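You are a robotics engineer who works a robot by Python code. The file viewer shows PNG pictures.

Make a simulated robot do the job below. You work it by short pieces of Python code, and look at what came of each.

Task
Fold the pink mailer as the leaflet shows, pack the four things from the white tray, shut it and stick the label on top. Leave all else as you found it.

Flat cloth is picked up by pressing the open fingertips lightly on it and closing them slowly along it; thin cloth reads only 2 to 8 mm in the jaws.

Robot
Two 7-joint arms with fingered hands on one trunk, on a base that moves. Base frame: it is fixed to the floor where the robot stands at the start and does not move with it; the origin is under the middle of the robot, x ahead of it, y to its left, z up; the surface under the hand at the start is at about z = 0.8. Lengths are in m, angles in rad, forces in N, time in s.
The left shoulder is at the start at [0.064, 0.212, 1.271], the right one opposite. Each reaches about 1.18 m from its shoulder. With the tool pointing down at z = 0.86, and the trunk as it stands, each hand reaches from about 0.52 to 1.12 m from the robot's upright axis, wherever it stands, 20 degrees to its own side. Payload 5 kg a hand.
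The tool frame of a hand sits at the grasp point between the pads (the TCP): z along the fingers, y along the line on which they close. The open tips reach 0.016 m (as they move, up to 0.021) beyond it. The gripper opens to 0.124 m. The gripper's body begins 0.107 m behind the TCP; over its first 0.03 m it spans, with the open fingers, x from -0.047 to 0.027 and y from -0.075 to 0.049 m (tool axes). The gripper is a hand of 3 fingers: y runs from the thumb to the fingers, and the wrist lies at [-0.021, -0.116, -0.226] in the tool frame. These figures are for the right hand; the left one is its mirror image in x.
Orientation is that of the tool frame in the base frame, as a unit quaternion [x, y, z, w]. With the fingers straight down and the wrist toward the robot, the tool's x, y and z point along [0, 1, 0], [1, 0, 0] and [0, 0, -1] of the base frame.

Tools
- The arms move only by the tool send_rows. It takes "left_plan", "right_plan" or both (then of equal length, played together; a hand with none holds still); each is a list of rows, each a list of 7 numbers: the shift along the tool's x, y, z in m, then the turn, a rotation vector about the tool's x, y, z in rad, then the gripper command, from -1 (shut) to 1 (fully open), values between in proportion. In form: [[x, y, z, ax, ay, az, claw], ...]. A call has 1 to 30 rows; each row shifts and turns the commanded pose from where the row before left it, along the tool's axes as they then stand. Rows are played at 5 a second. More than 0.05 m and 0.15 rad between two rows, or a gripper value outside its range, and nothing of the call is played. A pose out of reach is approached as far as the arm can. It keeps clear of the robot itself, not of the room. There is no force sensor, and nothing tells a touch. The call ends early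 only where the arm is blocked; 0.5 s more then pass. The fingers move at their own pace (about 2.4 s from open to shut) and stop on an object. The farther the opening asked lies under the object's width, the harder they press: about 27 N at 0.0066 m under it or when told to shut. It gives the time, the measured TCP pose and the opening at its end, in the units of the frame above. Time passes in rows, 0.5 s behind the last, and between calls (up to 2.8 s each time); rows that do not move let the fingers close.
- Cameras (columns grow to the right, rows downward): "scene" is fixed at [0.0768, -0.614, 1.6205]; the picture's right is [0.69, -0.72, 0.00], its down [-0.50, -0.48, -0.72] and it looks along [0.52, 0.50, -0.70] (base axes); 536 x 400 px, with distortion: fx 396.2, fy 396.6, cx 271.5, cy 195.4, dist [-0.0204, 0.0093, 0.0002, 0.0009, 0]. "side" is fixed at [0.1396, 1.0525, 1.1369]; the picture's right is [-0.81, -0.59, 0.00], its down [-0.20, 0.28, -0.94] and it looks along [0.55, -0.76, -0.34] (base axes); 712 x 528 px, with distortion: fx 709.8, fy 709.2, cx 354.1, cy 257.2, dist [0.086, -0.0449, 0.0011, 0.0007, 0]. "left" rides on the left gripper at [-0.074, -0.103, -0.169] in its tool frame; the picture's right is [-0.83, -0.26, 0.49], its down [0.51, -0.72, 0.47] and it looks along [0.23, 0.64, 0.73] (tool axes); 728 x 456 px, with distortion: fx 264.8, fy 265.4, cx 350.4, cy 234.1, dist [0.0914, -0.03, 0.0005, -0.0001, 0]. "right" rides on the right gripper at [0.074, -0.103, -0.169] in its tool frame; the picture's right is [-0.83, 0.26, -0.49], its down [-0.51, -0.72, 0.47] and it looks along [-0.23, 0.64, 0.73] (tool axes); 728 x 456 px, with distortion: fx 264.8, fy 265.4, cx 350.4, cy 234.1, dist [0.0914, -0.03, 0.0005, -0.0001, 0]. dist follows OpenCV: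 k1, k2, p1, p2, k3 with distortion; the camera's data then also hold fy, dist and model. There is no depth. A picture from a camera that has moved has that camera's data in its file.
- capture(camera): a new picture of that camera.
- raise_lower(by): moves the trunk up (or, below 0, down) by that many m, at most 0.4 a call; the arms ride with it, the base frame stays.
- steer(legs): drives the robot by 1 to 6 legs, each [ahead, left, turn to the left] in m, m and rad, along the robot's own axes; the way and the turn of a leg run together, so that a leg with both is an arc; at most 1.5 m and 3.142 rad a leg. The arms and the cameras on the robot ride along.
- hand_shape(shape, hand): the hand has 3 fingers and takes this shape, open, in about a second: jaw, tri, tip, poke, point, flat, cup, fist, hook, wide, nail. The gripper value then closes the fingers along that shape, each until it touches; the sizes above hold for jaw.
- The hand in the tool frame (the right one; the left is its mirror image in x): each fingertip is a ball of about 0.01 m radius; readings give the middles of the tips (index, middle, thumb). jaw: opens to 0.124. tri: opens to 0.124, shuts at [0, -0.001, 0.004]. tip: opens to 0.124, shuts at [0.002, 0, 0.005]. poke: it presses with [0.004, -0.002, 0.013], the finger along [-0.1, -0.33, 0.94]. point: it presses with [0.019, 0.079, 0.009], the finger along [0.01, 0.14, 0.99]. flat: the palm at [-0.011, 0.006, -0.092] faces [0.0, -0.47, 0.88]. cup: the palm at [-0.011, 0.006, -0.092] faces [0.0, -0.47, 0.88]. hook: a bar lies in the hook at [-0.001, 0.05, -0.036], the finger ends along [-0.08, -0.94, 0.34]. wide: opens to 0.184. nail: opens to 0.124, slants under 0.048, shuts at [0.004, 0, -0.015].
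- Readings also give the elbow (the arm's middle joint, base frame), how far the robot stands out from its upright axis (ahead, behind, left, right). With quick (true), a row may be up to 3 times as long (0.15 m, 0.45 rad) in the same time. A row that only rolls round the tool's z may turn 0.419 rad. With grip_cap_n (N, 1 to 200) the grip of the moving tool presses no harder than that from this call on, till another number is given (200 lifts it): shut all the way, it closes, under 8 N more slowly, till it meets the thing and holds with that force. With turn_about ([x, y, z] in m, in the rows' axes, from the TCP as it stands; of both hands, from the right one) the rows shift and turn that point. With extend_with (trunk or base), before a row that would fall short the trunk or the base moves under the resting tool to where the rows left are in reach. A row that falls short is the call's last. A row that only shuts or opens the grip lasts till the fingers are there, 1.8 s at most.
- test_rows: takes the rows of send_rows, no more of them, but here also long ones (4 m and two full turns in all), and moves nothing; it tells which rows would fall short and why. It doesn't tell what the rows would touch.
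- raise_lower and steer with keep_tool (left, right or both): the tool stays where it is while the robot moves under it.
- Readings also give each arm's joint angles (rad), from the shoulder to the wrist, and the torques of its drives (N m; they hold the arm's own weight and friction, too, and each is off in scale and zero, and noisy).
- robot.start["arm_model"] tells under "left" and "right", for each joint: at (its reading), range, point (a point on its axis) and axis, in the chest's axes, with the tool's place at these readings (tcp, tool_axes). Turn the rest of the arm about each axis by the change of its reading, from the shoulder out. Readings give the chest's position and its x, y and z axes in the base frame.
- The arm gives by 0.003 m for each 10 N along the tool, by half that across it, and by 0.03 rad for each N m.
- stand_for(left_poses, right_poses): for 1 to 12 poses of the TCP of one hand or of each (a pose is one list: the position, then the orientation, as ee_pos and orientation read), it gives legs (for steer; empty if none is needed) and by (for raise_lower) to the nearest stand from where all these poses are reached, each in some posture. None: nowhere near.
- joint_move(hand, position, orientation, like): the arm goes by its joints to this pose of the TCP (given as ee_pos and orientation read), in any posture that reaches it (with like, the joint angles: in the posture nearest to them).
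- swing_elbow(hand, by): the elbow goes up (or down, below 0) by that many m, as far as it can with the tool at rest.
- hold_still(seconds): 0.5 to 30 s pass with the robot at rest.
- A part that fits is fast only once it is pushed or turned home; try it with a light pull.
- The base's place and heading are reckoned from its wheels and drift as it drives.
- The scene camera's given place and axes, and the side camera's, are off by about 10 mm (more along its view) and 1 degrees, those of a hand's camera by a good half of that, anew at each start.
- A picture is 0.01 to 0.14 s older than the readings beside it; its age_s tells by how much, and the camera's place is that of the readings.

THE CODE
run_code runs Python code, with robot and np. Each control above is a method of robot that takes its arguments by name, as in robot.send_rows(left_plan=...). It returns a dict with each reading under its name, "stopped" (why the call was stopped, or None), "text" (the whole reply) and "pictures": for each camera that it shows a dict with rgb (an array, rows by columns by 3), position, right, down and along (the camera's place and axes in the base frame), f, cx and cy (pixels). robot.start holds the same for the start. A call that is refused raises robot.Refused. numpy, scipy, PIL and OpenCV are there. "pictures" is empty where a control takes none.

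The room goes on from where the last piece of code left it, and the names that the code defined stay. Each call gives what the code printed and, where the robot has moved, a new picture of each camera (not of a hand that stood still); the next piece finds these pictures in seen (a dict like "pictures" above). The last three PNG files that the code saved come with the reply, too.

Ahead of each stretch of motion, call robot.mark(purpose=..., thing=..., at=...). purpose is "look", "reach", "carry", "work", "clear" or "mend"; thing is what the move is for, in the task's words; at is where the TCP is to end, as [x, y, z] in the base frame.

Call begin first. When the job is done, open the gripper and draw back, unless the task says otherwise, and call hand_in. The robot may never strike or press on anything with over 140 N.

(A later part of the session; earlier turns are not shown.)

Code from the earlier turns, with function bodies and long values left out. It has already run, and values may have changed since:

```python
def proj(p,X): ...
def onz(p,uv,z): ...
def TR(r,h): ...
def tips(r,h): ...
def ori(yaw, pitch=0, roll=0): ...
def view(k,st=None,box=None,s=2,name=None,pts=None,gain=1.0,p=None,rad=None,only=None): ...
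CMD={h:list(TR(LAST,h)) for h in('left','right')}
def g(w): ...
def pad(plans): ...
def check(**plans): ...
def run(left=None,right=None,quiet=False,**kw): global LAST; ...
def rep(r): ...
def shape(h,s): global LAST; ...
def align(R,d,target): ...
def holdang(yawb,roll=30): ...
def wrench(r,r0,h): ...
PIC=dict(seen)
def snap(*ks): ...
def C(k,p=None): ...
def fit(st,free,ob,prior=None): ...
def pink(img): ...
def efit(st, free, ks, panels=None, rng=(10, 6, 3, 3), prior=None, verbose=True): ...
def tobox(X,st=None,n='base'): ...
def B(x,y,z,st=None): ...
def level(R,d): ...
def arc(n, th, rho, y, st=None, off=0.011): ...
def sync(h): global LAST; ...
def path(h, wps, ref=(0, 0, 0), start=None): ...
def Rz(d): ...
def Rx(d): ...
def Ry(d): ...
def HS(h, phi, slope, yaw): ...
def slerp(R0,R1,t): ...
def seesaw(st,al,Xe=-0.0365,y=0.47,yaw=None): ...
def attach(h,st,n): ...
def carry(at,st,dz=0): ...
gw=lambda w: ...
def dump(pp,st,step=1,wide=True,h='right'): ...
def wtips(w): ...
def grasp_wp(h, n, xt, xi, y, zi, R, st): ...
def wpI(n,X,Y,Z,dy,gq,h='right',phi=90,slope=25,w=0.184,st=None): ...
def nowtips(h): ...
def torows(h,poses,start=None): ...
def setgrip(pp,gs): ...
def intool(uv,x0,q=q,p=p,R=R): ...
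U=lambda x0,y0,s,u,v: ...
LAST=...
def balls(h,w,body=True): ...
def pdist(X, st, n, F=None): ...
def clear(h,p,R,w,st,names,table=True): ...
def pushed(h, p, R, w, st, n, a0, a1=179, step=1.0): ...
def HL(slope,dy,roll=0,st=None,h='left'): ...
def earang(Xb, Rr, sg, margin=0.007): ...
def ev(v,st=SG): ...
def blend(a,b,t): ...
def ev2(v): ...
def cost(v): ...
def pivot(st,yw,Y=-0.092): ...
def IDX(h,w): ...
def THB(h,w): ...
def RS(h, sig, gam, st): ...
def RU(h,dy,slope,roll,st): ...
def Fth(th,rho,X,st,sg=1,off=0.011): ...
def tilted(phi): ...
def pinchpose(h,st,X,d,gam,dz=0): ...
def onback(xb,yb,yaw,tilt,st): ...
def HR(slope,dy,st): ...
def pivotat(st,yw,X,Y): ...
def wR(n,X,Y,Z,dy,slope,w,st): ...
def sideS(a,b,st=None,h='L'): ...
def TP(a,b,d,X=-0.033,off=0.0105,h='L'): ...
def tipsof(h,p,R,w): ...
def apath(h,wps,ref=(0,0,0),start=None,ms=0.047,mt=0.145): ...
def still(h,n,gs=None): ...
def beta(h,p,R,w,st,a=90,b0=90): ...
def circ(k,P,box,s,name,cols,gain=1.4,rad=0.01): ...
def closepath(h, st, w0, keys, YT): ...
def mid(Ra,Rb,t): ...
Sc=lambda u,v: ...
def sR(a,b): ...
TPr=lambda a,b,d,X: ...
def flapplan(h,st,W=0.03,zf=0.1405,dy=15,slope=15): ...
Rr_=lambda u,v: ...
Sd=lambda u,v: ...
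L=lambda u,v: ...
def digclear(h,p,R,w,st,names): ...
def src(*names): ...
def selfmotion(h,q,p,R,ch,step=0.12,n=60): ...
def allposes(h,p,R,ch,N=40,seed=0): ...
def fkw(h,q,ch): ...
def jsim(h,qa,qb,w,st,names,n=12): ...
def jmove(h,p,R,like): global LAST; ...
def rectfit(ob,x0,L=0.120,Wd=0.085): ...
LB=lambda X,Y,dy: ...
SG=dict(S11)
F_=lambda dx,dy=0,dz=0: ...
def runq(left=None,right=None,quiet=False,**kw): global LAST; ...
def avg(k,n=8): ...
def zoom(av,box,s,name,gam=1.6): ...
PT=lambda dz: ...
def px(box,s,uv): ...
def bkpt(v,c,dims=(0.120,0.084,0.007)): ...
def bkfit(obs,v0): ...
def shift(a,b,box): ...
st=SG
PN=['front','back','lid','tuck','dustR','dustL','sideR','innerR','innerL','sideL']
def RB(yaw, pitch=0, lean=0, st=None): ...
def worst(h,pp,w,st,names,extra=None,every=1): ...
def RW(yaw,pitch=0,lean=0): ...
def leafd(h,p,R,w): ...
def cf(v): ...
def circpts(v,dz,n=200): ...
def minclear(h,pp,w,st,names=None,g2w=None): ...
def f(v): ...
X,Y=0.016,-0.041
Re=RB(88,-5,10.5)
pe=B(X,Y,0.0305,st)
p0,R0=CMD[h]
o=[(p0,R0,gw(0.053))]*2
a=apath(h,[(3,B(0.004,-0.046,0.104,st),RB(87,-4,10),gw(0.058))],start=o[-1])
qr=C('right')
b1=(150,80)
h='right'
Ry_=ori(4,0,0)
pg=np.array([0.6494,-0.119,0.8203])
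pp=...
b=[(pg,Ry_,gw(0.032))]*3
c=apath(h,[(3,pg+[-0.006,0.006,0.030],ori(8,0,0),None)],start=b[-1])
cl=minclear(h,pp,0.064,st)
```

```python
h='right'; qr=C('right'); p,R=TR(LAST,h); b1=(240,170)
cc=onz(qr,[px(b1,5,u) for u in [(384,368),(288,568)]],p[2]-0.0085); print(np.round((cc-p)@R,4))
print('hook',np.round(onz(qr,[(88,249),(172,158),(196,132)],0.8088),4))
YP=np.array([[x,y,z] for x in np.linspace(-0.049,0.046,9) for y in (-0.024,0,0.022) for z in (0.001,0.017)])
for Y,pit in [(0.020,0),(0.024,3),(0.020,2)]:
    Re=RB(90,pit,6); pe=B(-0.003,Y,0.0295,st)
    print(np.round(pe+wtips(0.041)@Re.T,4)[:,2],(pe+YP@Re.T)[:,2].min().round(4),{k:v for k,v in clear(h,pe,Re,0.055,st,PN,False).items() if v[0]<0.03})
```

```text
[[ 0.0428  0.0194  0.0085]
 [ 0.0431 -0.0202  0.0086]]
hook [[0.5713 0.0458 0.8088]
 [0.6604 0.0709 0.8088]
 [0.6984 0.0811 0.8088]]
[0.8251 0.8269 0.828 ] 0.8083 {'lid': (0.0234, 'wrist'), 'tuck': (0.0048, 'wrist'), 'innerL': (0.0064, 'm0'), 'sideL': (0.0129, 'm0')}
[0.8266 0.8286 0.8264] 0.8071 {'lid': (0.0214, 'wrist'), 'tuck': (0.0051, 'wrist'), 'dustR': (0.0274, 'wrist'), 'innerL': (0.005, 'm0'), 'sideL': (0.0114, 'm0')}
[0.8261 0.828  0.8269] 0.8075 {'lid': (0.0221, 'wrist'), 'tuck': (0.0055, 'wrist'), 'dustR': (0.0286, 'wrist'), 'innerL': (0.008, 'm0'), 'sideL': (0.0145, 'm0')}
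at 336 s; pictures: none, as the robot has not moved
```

```python
YP=np.array([[x,y,z] for x in np.linspace(-0.051,0.043,9) for y in (-0.023,0,0.023) for z in (0.001,0.017)])
X,Y=-0.005,0.018
Re=RB(90,2,8.5); pe=B(X,Y,0.0325,st)
print(np.round(pe+wtips(0.041)@Re.T,4)[:,2],(pe+YP@Re.T)[:,2].min().round(4),{k:v for k,v in clear(h,pe,Re,0.055,st,PN,False).items() if v[0]<0.03})
pp=apath(h,[(3,(0.60,-0.05,0.89),ori(26,0,-1),None),(6,(0.508,0.185,0.922),RB(66,0,6),None),(5,B(-0.012,-0.008,0.119,st),RB(88,1,8.5),None),(2,B(X-0.001,Y-0.001,0.092,st),Re,None),(3,pe,Re,None)])
worst(h,pp[7:],0.042,st,PN,YP)
cl=minclear(h,pp,0.042,st)
if min(cl)>0.009:
    robot.mark(purpose='carry',thing='yarn card',at=[float(v) for v in pe])
    r=run(right=pp)
    snap()
    view('right',box=(150,80,520,456),s=3,name='a.png',gain=1.5)
```

```text
[0.8287 0.8317 0.83  ] 0.809 {'front': (0.0294, 'i0'), 'tuck': (0.0176, 'wrist'), 'innerL': (0.0106, 'm0'), 'sideL': (0.0169, 'm0')}
0 [0.521 0.114 0.919] [57.  2. -4.] [('dustR', 0.0786, 'm0'), ('lid', 0.141, 'm0'), ('sideR', 0.1427, 'i2')]  load dustR 0.1213 zmin 0.8978
1 [0.511 0.15  0.921] [63.  2. -5.] [('dustR', 0.0492, 'm0'), ('lid', 0.1054, 'm0'), ('sideR', 0.108, 'i2')]  load dustR 0.0935 zmin 0.8997
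2 [0.508 0.185 0.922] [68.  2. -5.] [('dustR', 0.0364, 'm0'), ('lid', 0.0744, 'm0'), ('sideR', 0.0761, 'i2')]  load dustR 0.0597 zmin 0.9000
3 [0.508 0.222 0.922] [72.  2. -6.] [('dustR', 0.0394, 'm0'), ('sideR', 0.0469, 'i2'), ('lid', 0.0489, 'm0')]  load dustR 0.0281 zmin 0.8995
4 [0.509 0.262 0.922] [77.  2. -7.] [('sideR', 0.0317, 'i2'), ('innerR', 0.032, 'i2'), ('lid', 0.0424, 'm0')]  load dustR 0.0226 zmin 0.8990
5 [0.511 0.302 0.921] [81.  2. -7.] [('sideR', 0.0366, 't2'), ('innerR', 0.0399, 't2'), ('lid', 0.0441, 'm0')]  load lid 0.0214 zmin 0.8983
6 [0.513 0.339 0.921] [85.  2. -8.] [('innerR', 0.0317, 't2'), ('sideR', 0.0335, 't2'), ('lid', 0.0442, 'm2')]  load lid 0.0193 zmin 0.8976
7 [0.515 0.37  0.92 ] [88.  1. -8.] [('lid', 0.0428, 'm2'), ('tuck', 0.0441, 'palm'), ('innerR', 0.0463, 't2')]  load lid 0.0173 zmin 0.8968
8 [0.517 0.393 0.92 ] [90.  1. -8.] [('lid', 0.0412, 'm2'), ('tuck', 0.0428, 'palm'), ('front', 0.0469, 'i2')]  load lid 0.0153 zmin 0.8958
9 [0.52 0.41 0.91] [91.  2. -9.] [('lid', 0.0388, 'm2'), ('tuck', 0.0392, 'wrist'), ('front', 0.0431, 'i2')]  load lid 0.0127 zmin 0.8859
10 [0.522 0.418 0.892] [92.  2. -9.] [('tuck', 0.03, 'wrist'), ('lid', 0.0372, 'm2'), ('front', 0.0381, 'i2')]  load lid 0.0108 zmin 0.8685
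11 [0.523 0.419 0.871] [92.  2. -9.] [('tuck', 0.024, 'wrist'), ('innerL', 0.031, 'm1'), ('front', 0.0352, 'i2')]  load back 0.0110 zmin 0.8474
12 [0.523 0.419 0.848] [92.  2. -9.] [('tuck', 0.0194, 'wrist'), ('innerL', 0.0197, 'm1'), ('sideL', 0.0254, 'm0')]  load back 0.0114 zmin 0.8236
13 [0.523 0.419 0.833] [92.  2. -9.] [('innerL', 0.0143, 'm0'), ('tuck', 0.0176, 'wrist'), ('sideL', 0.0207, 'm0')]  load back 0.0117 zmin 0.8090
t 340.5 chest [-0.1336, 0.3473, 1.2799]
left wide pos [0.5313 0.5051 0.8344] ypr [  1.2   0.2 -75.9] dev mm [-0.2  0.2 -0.6] deg [ 0.14 -0.05 -0.12] w 0.1599
   tips [[-0.009, 0.0892, -0.0079], [0.0158, 0.0901, -0.0066], [0.0011, -0.0911, -0.009]] world [[0.6203, 0.5127, 0.8451], [0.6211, 0.5175, 0.8208], [0.44, 0.5119, 0.8354]]
   q [0.579, 0.628, -0.307, 1.634, 1.848, -0.634, 0.162] tau [23.88, 23.48, 11.3, 14.25, 1.17, 0.88, -0.18] elbow [-0.0176, 0.8298, 0.8903]
right wide pos [0.5232 0.4204 0.8315] ypr [91.6  2.2 -8.4] dev mm [-0.   1.3 -1.5] deg [ 0.18  0.1  -0.04] w 0.0412
   tips [[0.0088, 0.0291, 0.0046], [-0.0146, 0.0286, 0.0052], [0.0006, -0.0321, 0.0026]] world [[0.5142, 0.4494, 0.8268], [0.5375, 0.4496, 0.8296], [0.524, 0.3884, 0.8276]]
   q [1.415, 0.494, -1.222, 1.62, 1.375, -1.002, -0.719] tau [40.98, -1.7, 14.26, 8.43, 0.66, 1.16, -0.47] elbow [0.2557, -0.0625, 1.0428]
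at 341 s; pictures: scene, right, side, a.png
```

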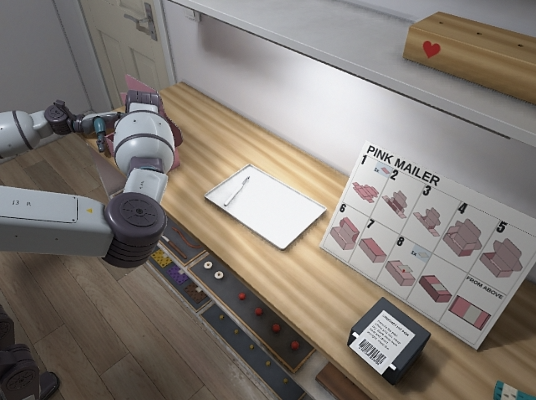

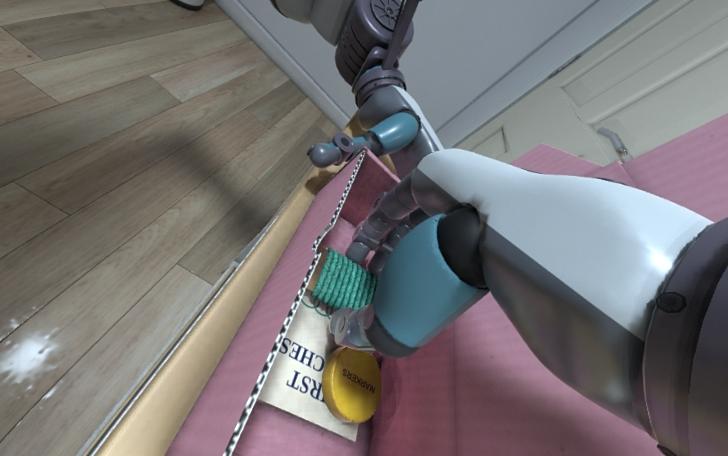

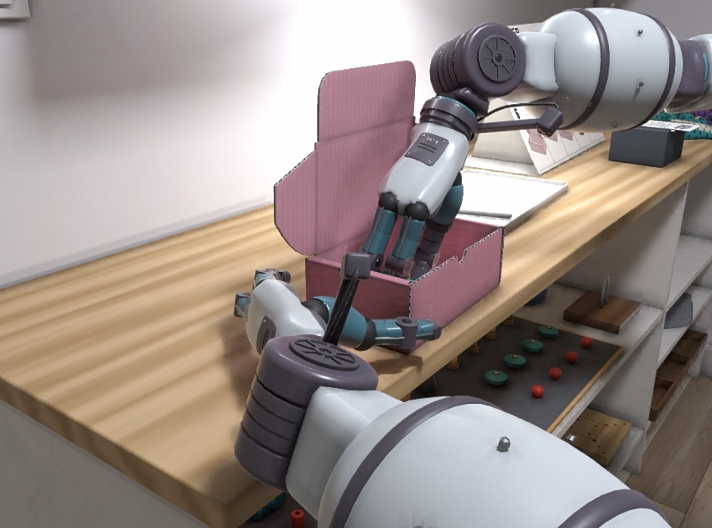

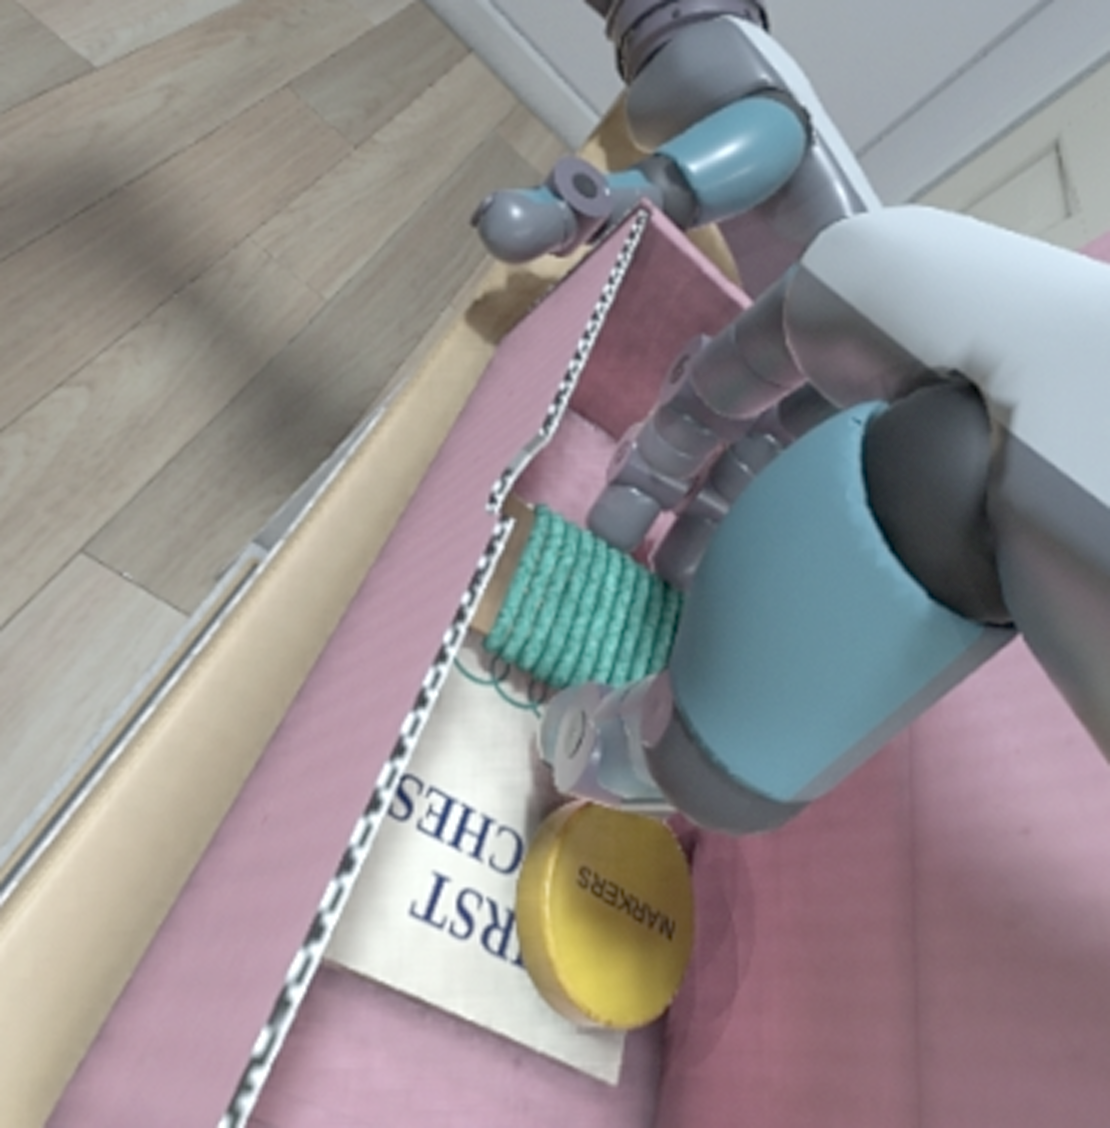

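```python
h='right'; p0,R0=CMD[h]
o=[(p0,R0,gw(0.055))]*2
a=apath(h,[(3,B(-0.008,0.010,0.105,st),RB(90,1,8.5),gw(0.07)),(2,B(-0.014,-0.045,0.13,st),RB(91,0,7),gw(0.10))],start=o[-1])
print(np.round(minclear(h,o+a,0.06,st),3),clear(h,a[-1][0],a[-1][1],0.124,st,PN,False))
robot.mark(purpose='clear',thing='yarn card',at=[float(v) for v in a[-1][0]])
r=run(right=o+a,quiet=True)
robot.mark(purpose='reach',thing='crochet hook',at=[0.627,0.061,0.805])
r=shape('right','nail'); rep(r)
snap()
view('right',box=(150,80,520,456),s=3,name='a.png',gain=1.5)
view('side',box=(300,0,600,300),s=3,name='b.png')
```

```text
[0.009 0.009 0.018 0.029 0.036 0.042 0.043] {'front': (0.0523, 'i2'), 'back': (0.0675, 'm2'), 'lid': (0.0452, 'm2'), 'tuck': (0.0434, 'palm'), 'dustR': (0.0584, 't2'), 'dustL': (0.0747, 'm0'), 'sideR': (0.0442, 't2'), 'innerR': (0.0456, 't2'), 'innerL': (0.0799, 'm2'), 'sideL': (0.0853, 'm2')}
t 344.2 chest [-0.1334, 0.3463, 1.2781]
left wide pos [0.5313 0.5051 0.8345] ypr [  1.2   0.2 -75.9] dev mm [-0.2  0.2 -0.5] deg [ 0.14 -0.05 -0.12] w 0.1599
   tips [[-0.009, 0.0892, -0.0079], [0.0158, 0.0901, -0.0066], [0.0011, -0.0911, -0.009]] world [[0.6203, 0.5127, 0.8452], [0.6211, 0.5175, 0.8209], [0.44, 0.5119, 0.8355]]
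   q [0.581, 0.63, -0.307, 1.637, 1.848, -0.632, 0.168] tau [24.56, 23.15, 11.95, 13.98, 1.17, 0.83, -0.16] elbow [-0.0231, 0.831, 0.8874]
right nail pos [0.5148 0.3579 0.9306] ypr [92.4 -0.  -6.7] dev mm [-1.2  2.   0.1] deg [ 0.08  0.35 -0.22] w 0.1123
   tips [[-0.0001, 0.0713, 0.0032], [-0.0133, -0.0046, -0.0554], [-0.0007, -0.0719, 0.0017]] world [[0.5123, 0.4292, 0.9274], [0.5218, 0.3536, 0.9872], [0.5187, 0.2861, 0.929]]
   q [1.522, 0.606, -1.162, 1.737, 1.494, -1.157, -0.677] tau [39.04, -0.08, 12.69, 6.64, 0.87, 1.42, -0.4] elbow [0.2531, -0.1112, 1.0938]
at 344 s; pictures: scene, right, side, a.png, b.png
```

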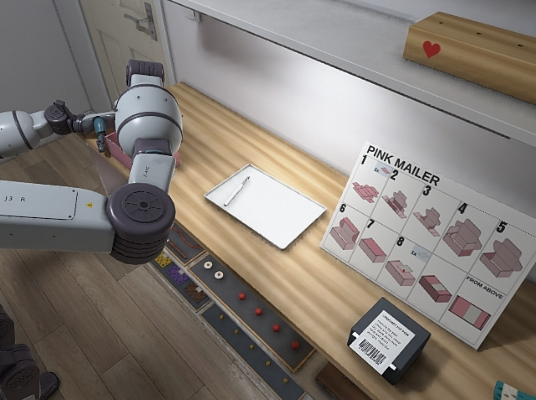

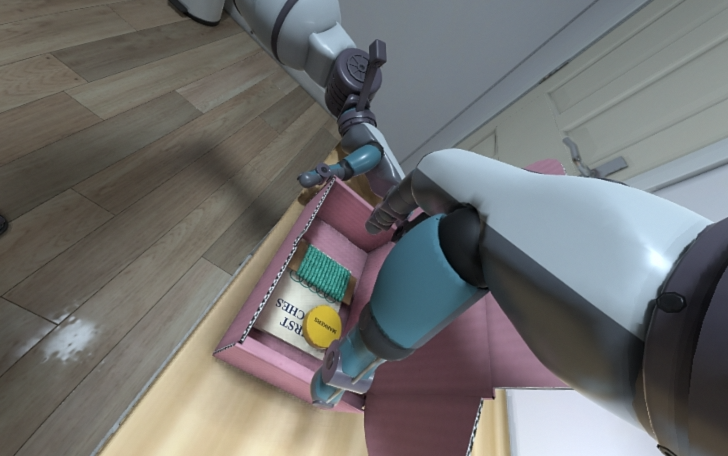

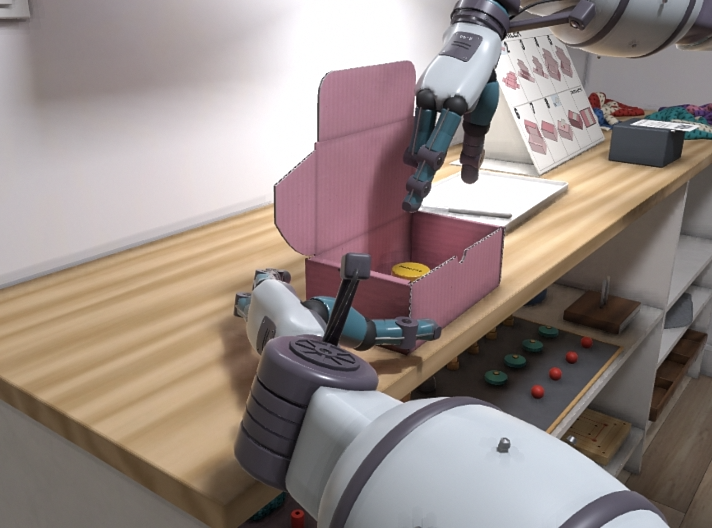

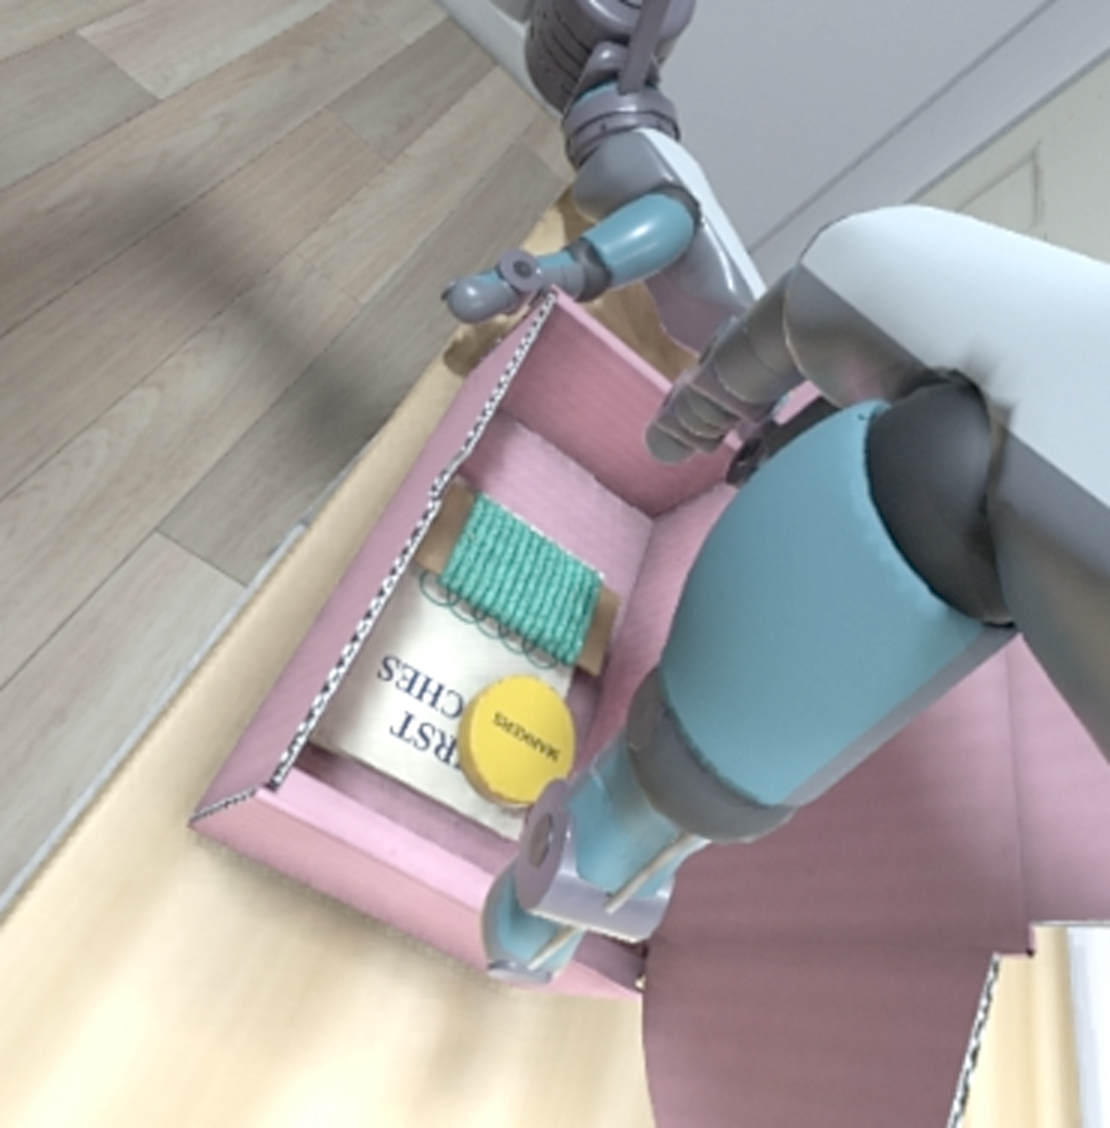

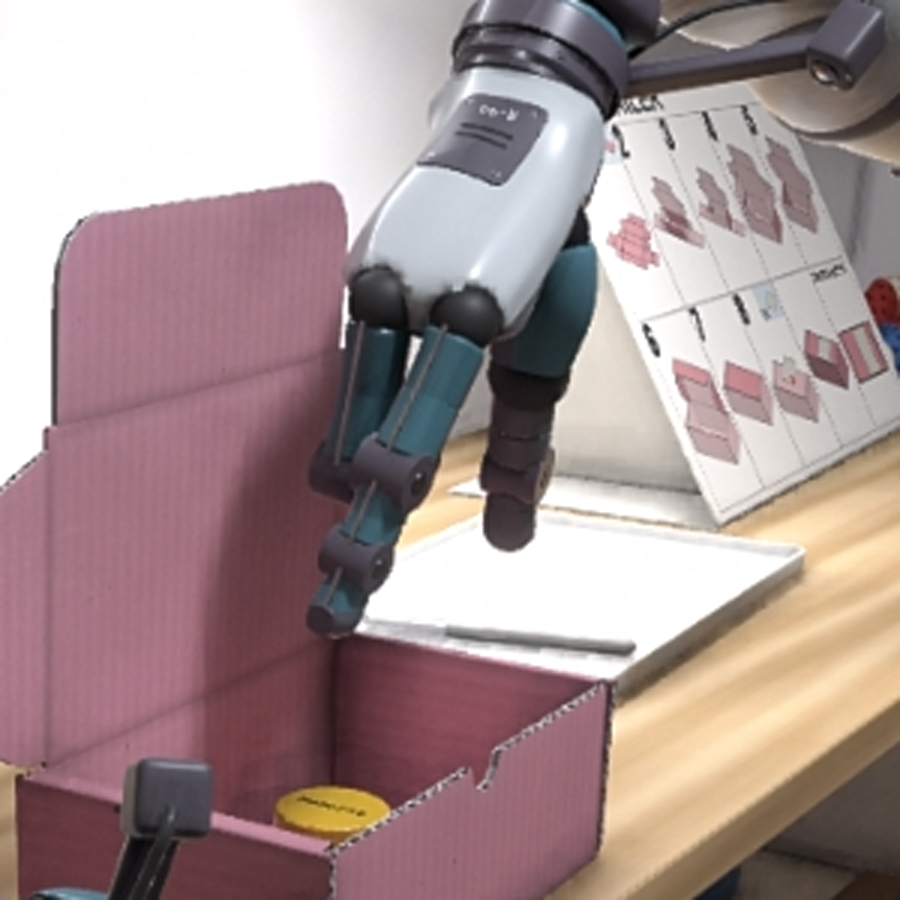

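```python
h='right'
Rh=ori(105.7,0,0); HK=np.array([0.627,0.061])
ph=np.r_[HK-(Rh@[0.003,0,0])[:2],0.836]
pp=apath(h,[(4,B(-0.008,-0.20,0.125,st),RB(96,0,4),g(0.021)),(4,(0.605,0.08,0.885),ori(103,0,-1),g(0.021)),(3,ph,Rh,g(0.021))])
pp=setgrip(pp,[g(0.021)])
cl=minclear(h,pp,0.10,st); print(len(pp),np.round(cl,3)); check(right=pp)
if min(cl)>0.012:
    r=run(right=pp,grip_cap_n=25)
    snap(); a=avg('right',4)
    zoom(a,(200,150,460,400),4,'a.png',gam=1.0)
    view('side',box=(400,110,560,240),s=7,name='b.png')
    view('scene',box=(170,110,320,240),s=7,name='c.png')
```

```text
11 [0.041 0.04  0.036 0.044 0.035 0.033 0.055 0.074 0.085 0.097 0.105]
right rows 11 max step 0.045 turn 0.029 ik err 0.0000 margin 0.49 elbow [ 0.25 -0.13  1.1 ] q [ 1.54  0.65 -1.12  0.99  1.83 -1.52 -1.61]
every row is in reach
right fingertips at the last pose, as now bent (base frame): [[0.611, 0.131, 0.832], [0.643, 0.062, 0.892], [0.649, -0.007, 0.834]]
t 349.1 chest [-0.1332, 0.348, 1.2783]
left wide pos [0.5314 0.5052 0.8347] ypr [  1.2   0.2 -75.9] dev mm [-0.1  0.3 -0.3] deg [ 0.14 -0.05 -0.12] w 0.1599
   tips [[-0.009, 0.0892, -0.0079], [0.0158, 0.0901, -0.0066], [0.0011, -0.0911, -0.009]] world [[0.6204, 0.5128, 0.8454], [0.6212, 0.5176, 0.8211], [0.4401, 0.512, 0.8357]]
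   q [0.579, 0.628, -0.307, 1.634, 1.848, -0.634, 0.162] tau [24.3, 22.55, 11.72, 13.67, 1.23, 0.81, -0.23] elbow [-0.0178, 0.8288, 0.8878]
right nail pos [0.6283 0.0628 0.8349] ypr [105.5  -0.    0. ] dev mm [-1.6  1.  -1.1] deg [-0.   -0.   -0.19] w 0.0204
   tips [[0.0051, 0.0191, -0.0152], [-0.0125, -0.0037, -0.0568], [0.003, -0.0216, -0.0175]] world [[0.6183, 0.0798, 0.8501], [0.6413, 0.0626, 0.8917], [0.6312, 0.0412, 0.8524]]
   q [1.522, 0.646, -1.1, 0.993, 1.813, -1.52, -1.611] tau [44.31, 5.08, 9.78, 4.92, 1.51, 0.16, -0.47] elbow [0.2477, -0.1275, 1.101]
at 349 s; pictures: scene, right, side, a.png, b.png, c.png
```

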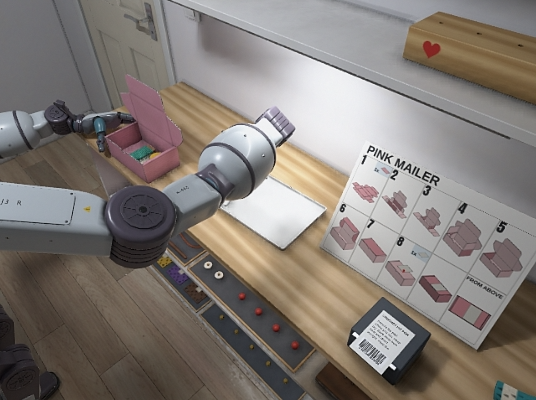

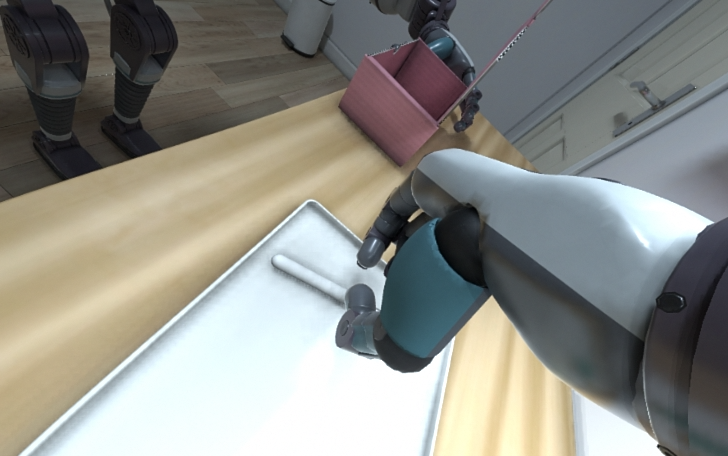

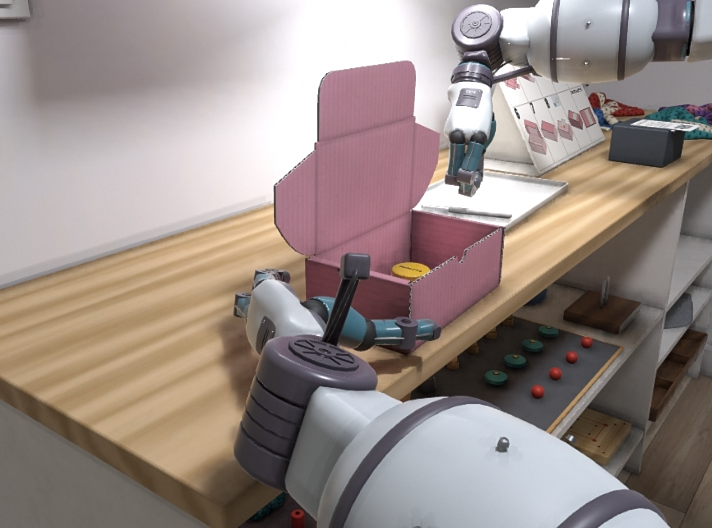

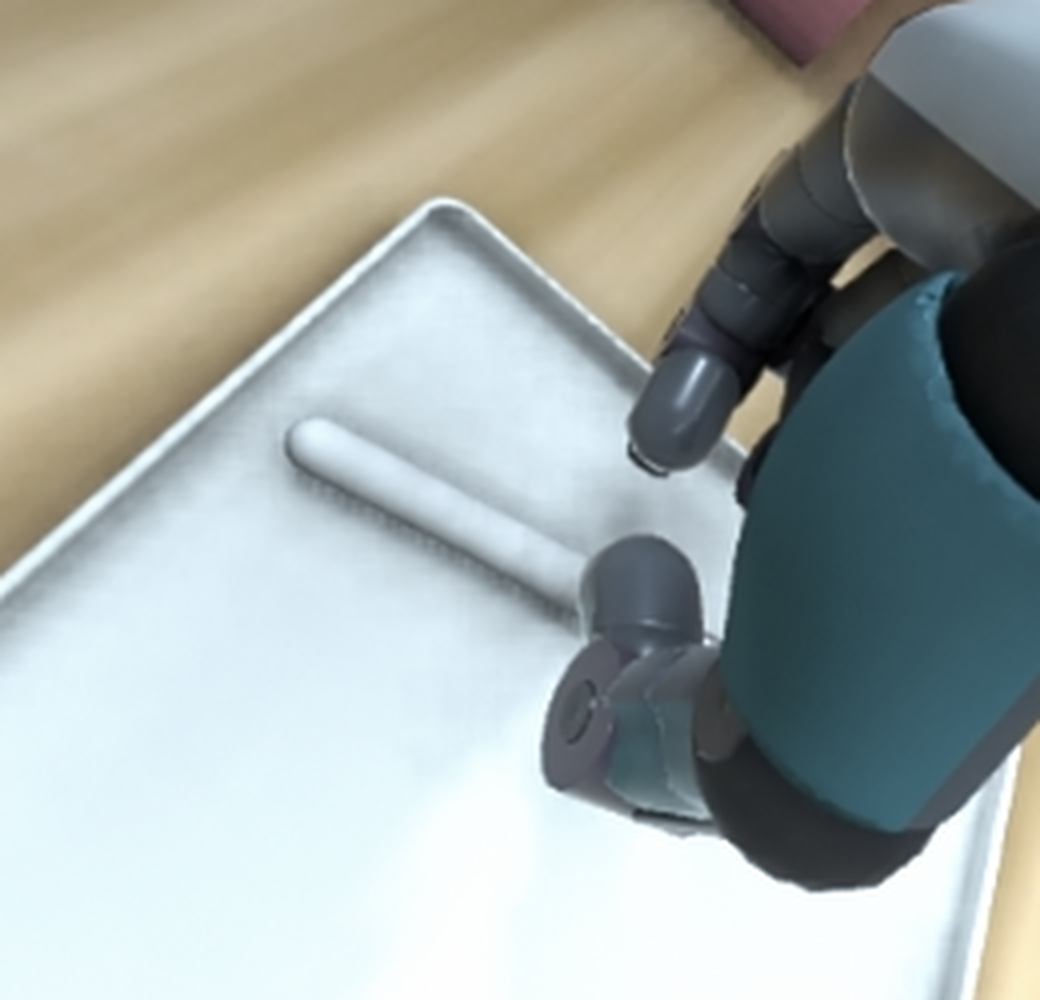

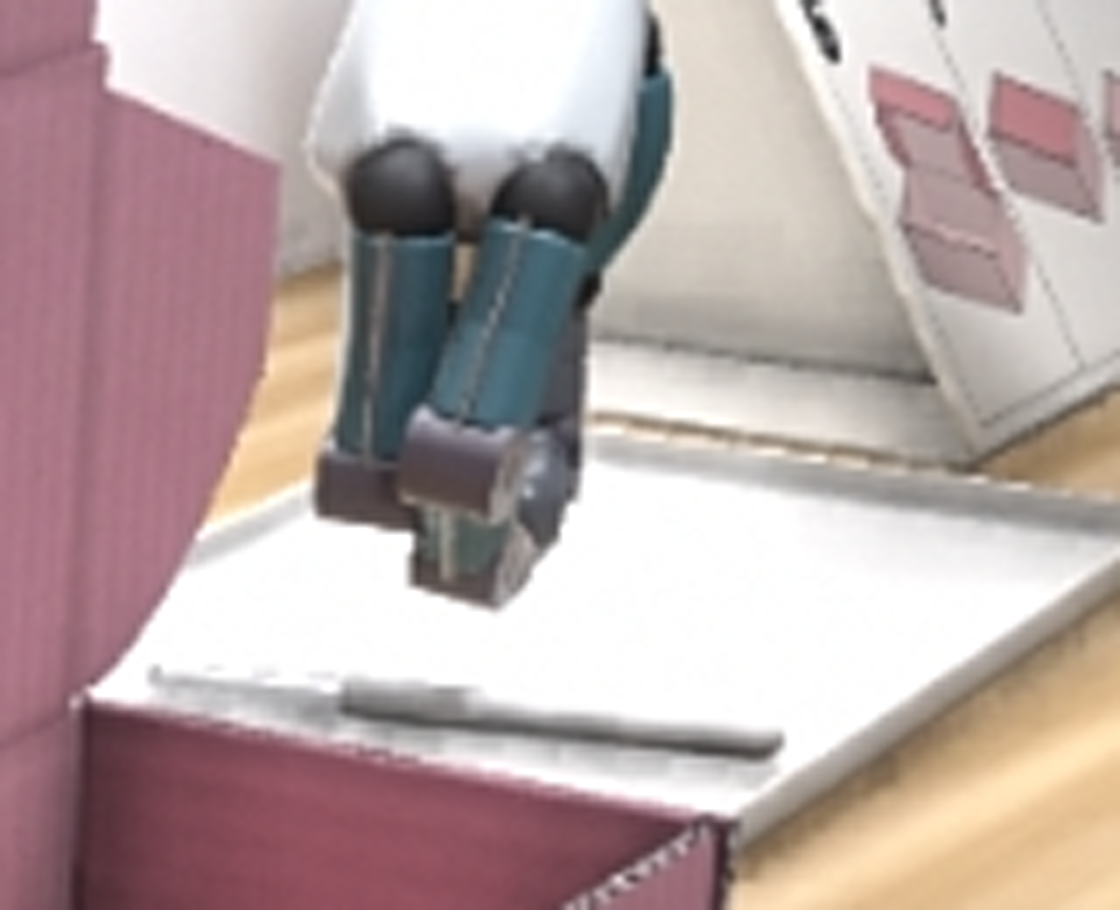

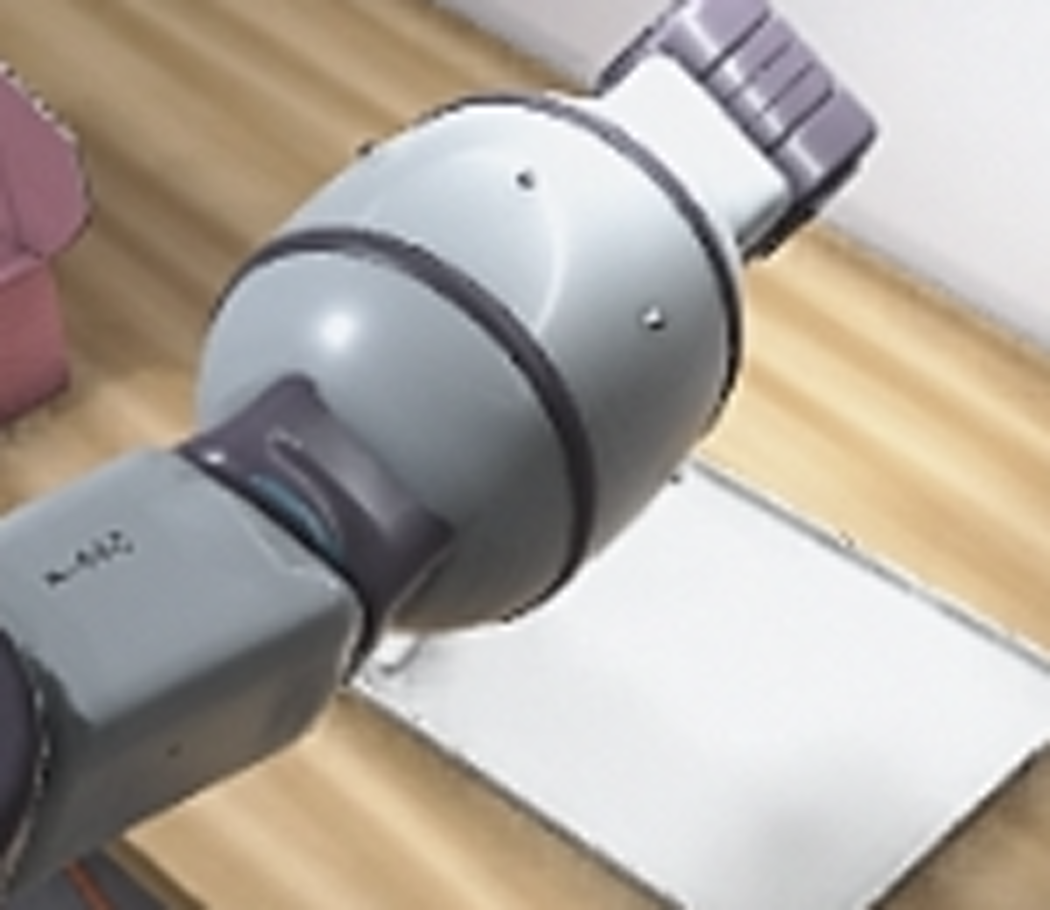

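```python
h='right'; qr=C('right'); b1=(200,150)
hk=onz(qr,[px(b1,4,u) for u in [(312,443),(450,515),(572,580)]],0.8088); print(np.round(hk,4),np.degrees(np.arctan2(*(hk[2]-hk[0])[[1,0]])))
print('tips px',proj(qr,tips(LAST,h)),px(b1,4,(678,425)),px(b1,4,(640,590)))
print('shadow',onz(qr,[px(b1,4,(625,510))],0.8035))
p,R=TR(LAST,h); d=(hk[2]-hk[0]); d/=np.linalg.norm(d)
m=tips(LAST,h)[[0,2]].mean(0); n=np.array([-d[1],d[0],0]); print('mid',m,'off across',(m-hk[2])@n,'along from butt',(m-hk[0])@d)
qs=C('side'); print('side',np.round(onz(qs,[px((400,110),7,u) for u in [(765,742),(343,695)]],0.8088),4))
```

```text
[[0.5668 0.0444 0.8088]
 [0.5977 0.0535 0.8088]
 [0.6272 0.0621 0.8088]] 16.298727297852665
tips px [[369.74787299 255.71961921]
 [419.44761089 270.44920084]
 [361.33931092 301.24193712]] [369.125 255.875] [359.625 297.125]
shadow [[0.62928296 0.08950374 0.8035    ]]
mid [0.62473194 0.06051222 0.85125   ] off across -0.000801197892897578 along from butt 0.060153825403899186
side [[0.5684 0.0485 0.8088]
 [0.6608 0.0718 0.8088]]
at 349 s; pictures: none, as the robot has not moved
```

```python
h='right'
pg=np.array([0.6297,0.0622,0.7998])
pp=apath(h,[(2,pg+[0,0,0.008],ori(106,0,0),None),(2,pg,ori(106,0,0),None)])
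r=run(right=pp)
snap(); a=avg('right',4)
zoom(a,(280,200,420,340),7,'a.png',gam=1.0)
view('side',box=(430,150,530,230),s=11,name='b.png')
```

```text
t 350.2 chest [-0.1334, 0.348, 1.2784]
left wide pos [0.5312 0.5052 0.8347] ypr [  1.2   0.2 -75.9] dev mm [-0.3  0.3 -0.3] deg [ 0.14 -0.05 -0.12] w 0.1599
   tips [[-0.009, 0.0892, -0.0079], [0.0158, 0.0901, -0.0066], [0.0011, -0.0911, -0.009]] world [[0.6202, 0.5128, 0.8454], [0.621, 0.5176, 0.8211], [0.4399, 0.512, 0.8357]]
   q [0.579, 0.628, -0.307, 1.634, 1.848, -0.634, 0.162] tau [23.5, 22.67, 11.56, 13.57, 1.19, 0.76, -0.25] elbow [-0.0178, 0.8288, 0.8878]
right nail pos [0.6287 0.0639 0.7993] ypr [106.    0.2  -0. ] dev mm [-1.   1.7 -0.5] deg [ 0.23  0.03 -0.02] w 0.0198
   tips [[0.0051, 0.02, -0.0138], [-0.0125, -0.0037, -0.0568], [0.0033, -0.0204, -0.0161]] world [[0.6183, 0.0817, 0.8132], [0.6418, 0.0636, 0.8561], [0.6312, 0.0433, 0.8153]]
   q [1.492, 0.613, -1.094, 0.932, 1.796, -1.506, -1.67] tau [44.16, 4.2, 9.65, 5.95, 1.2, 0.17, -0.47] elbow [0.2496, -0.1151, 1.0869]
at 350 s; pictures: scene, right, side, a.png, b.png
```

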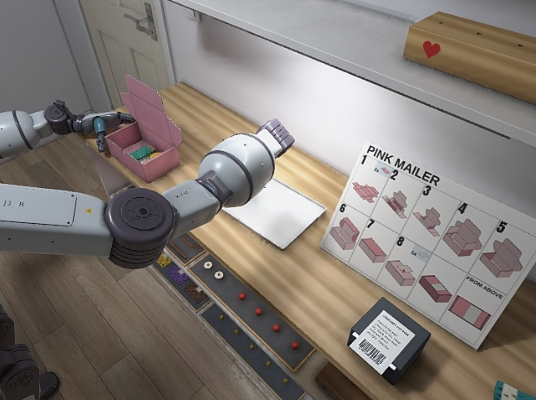

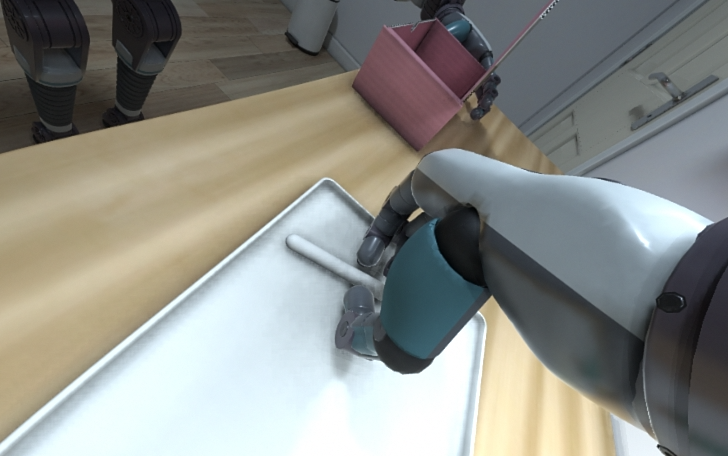

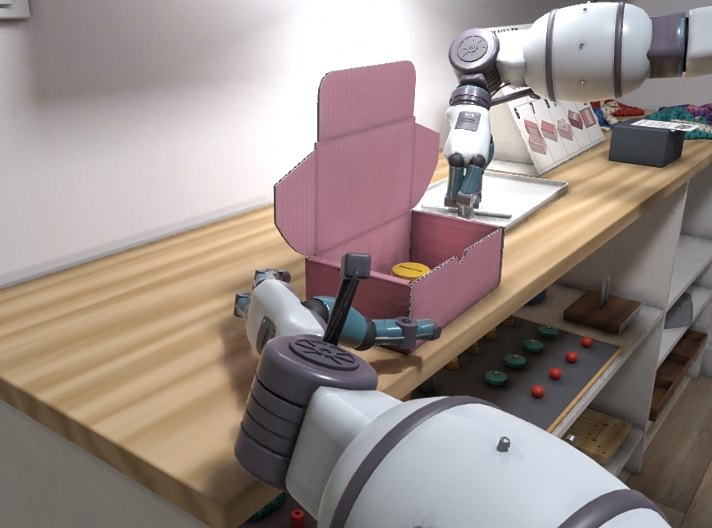

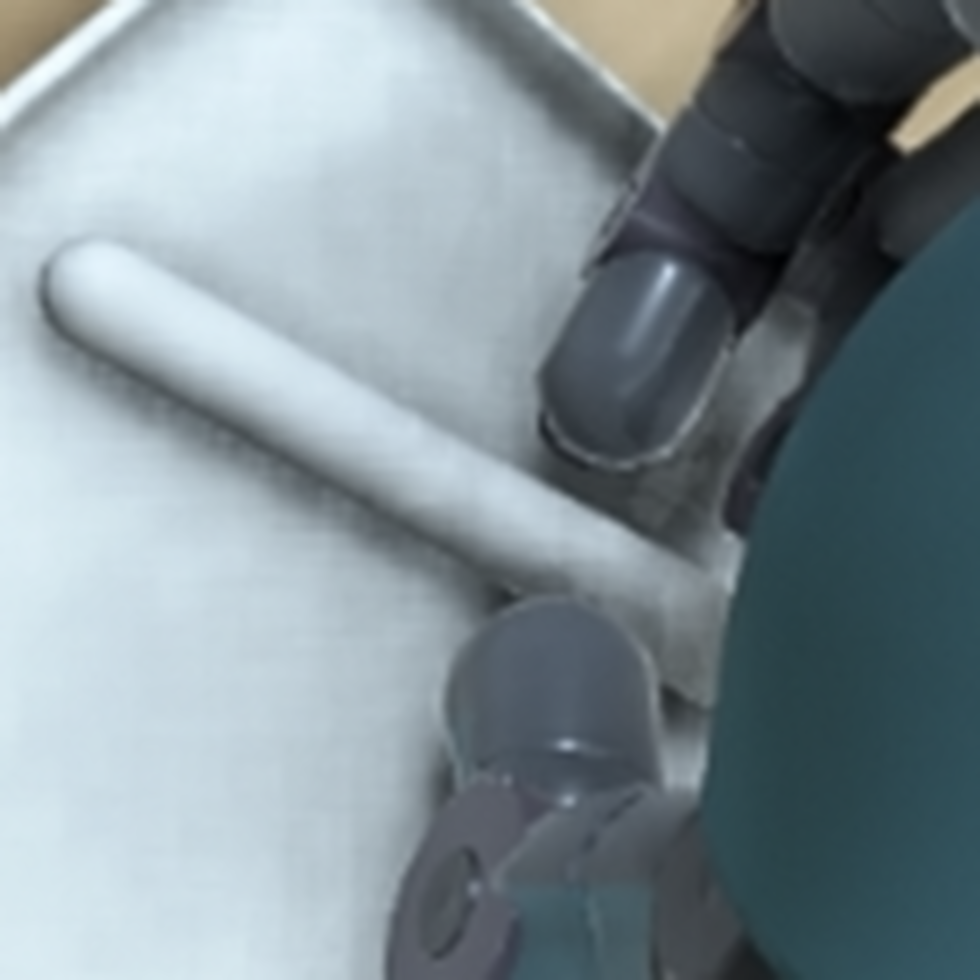

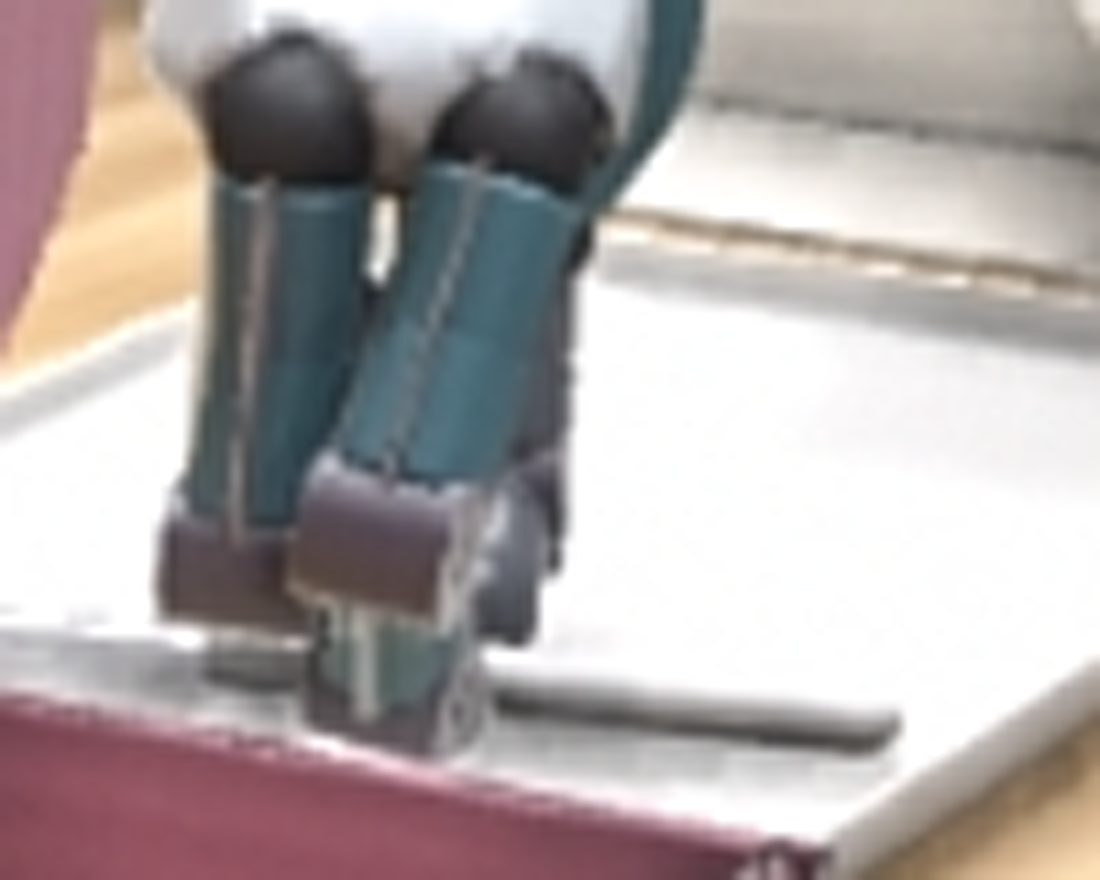

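```python
h='right'; p0,R0=CMD[h]; p1=p0+[0,0,-0.0013]
pp=[(p1,R0,g(0.021))]+[(p1,R0,-1.0)]*3+[(p1+[0,0,0.008*k],R0,-1.0) for k in range(1,5)]
r=run(right=pp,grip_cap_n=5)
snap(); a=avg('right',4); A0=PIC['right']['rgb'].copy()
zoom(a,(260,200,420,360),6,'a.png',gam=1.0)
view('side',box=(410,140,540,230),s=9,name='b.png')
```

```text
t 352.6 chest [-0.1332, 0.3479, 1.278]
left wide pos [0.5312 0.5052 0.8345] ypr [  1.4  -0.  -75.9] dev mm [-0.3  0.3 -0.5] deg [ 0.07  0.01 -0.17] w 0.1599
   tips [[-0.009, 0.0892, -0.0079], [0.0158, 0.0901, -0.0066], [0.0011, -0.0911, -0.009]] world [[0.6203, 0.5127, 0.8451], [0.621, 0.5175, 0.8208], [0.4399, 0.5121, 0.8356]]
   q [0.579, 0.628, -0.307, 1.634, 1.848, -0.634, 0.164] tau [24.72, 24.42, 11.26, 14.3, 1.06, 0.91, -0.14] elbow [-0.017, 0.8336, 0.8886]
right nail pos [0.6296 0.0647 0.8291] ypr [ 1.06e+02  1.00e-01 -0.00e+00] dev mm [-0.1  2.5 -1.4] deg [ 0.11  0.02 -0.02] w 0.007
   tips [[0.0061, 0.0121, -0.0155], [-0.0128, -0.004, -0.0689], [0.0027, -0.015, -0.0163]] world [[0.6204, 0.0746, 0.8446], [0.643, 0.0642, 0.898], [0.6311, 0.0495, 0.8454]]
   q [1.524, 0.637, -1.105, 0.977, 1.815, -1.522, -1.628] tau [43.88, 6.26, 9.93, 5.14, 1.6, 0.0, -0.46] elbow [0.2497, -0.1242, 1.1009]
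at 353 s; pictures: scene, right, side, a.png, b.png
```

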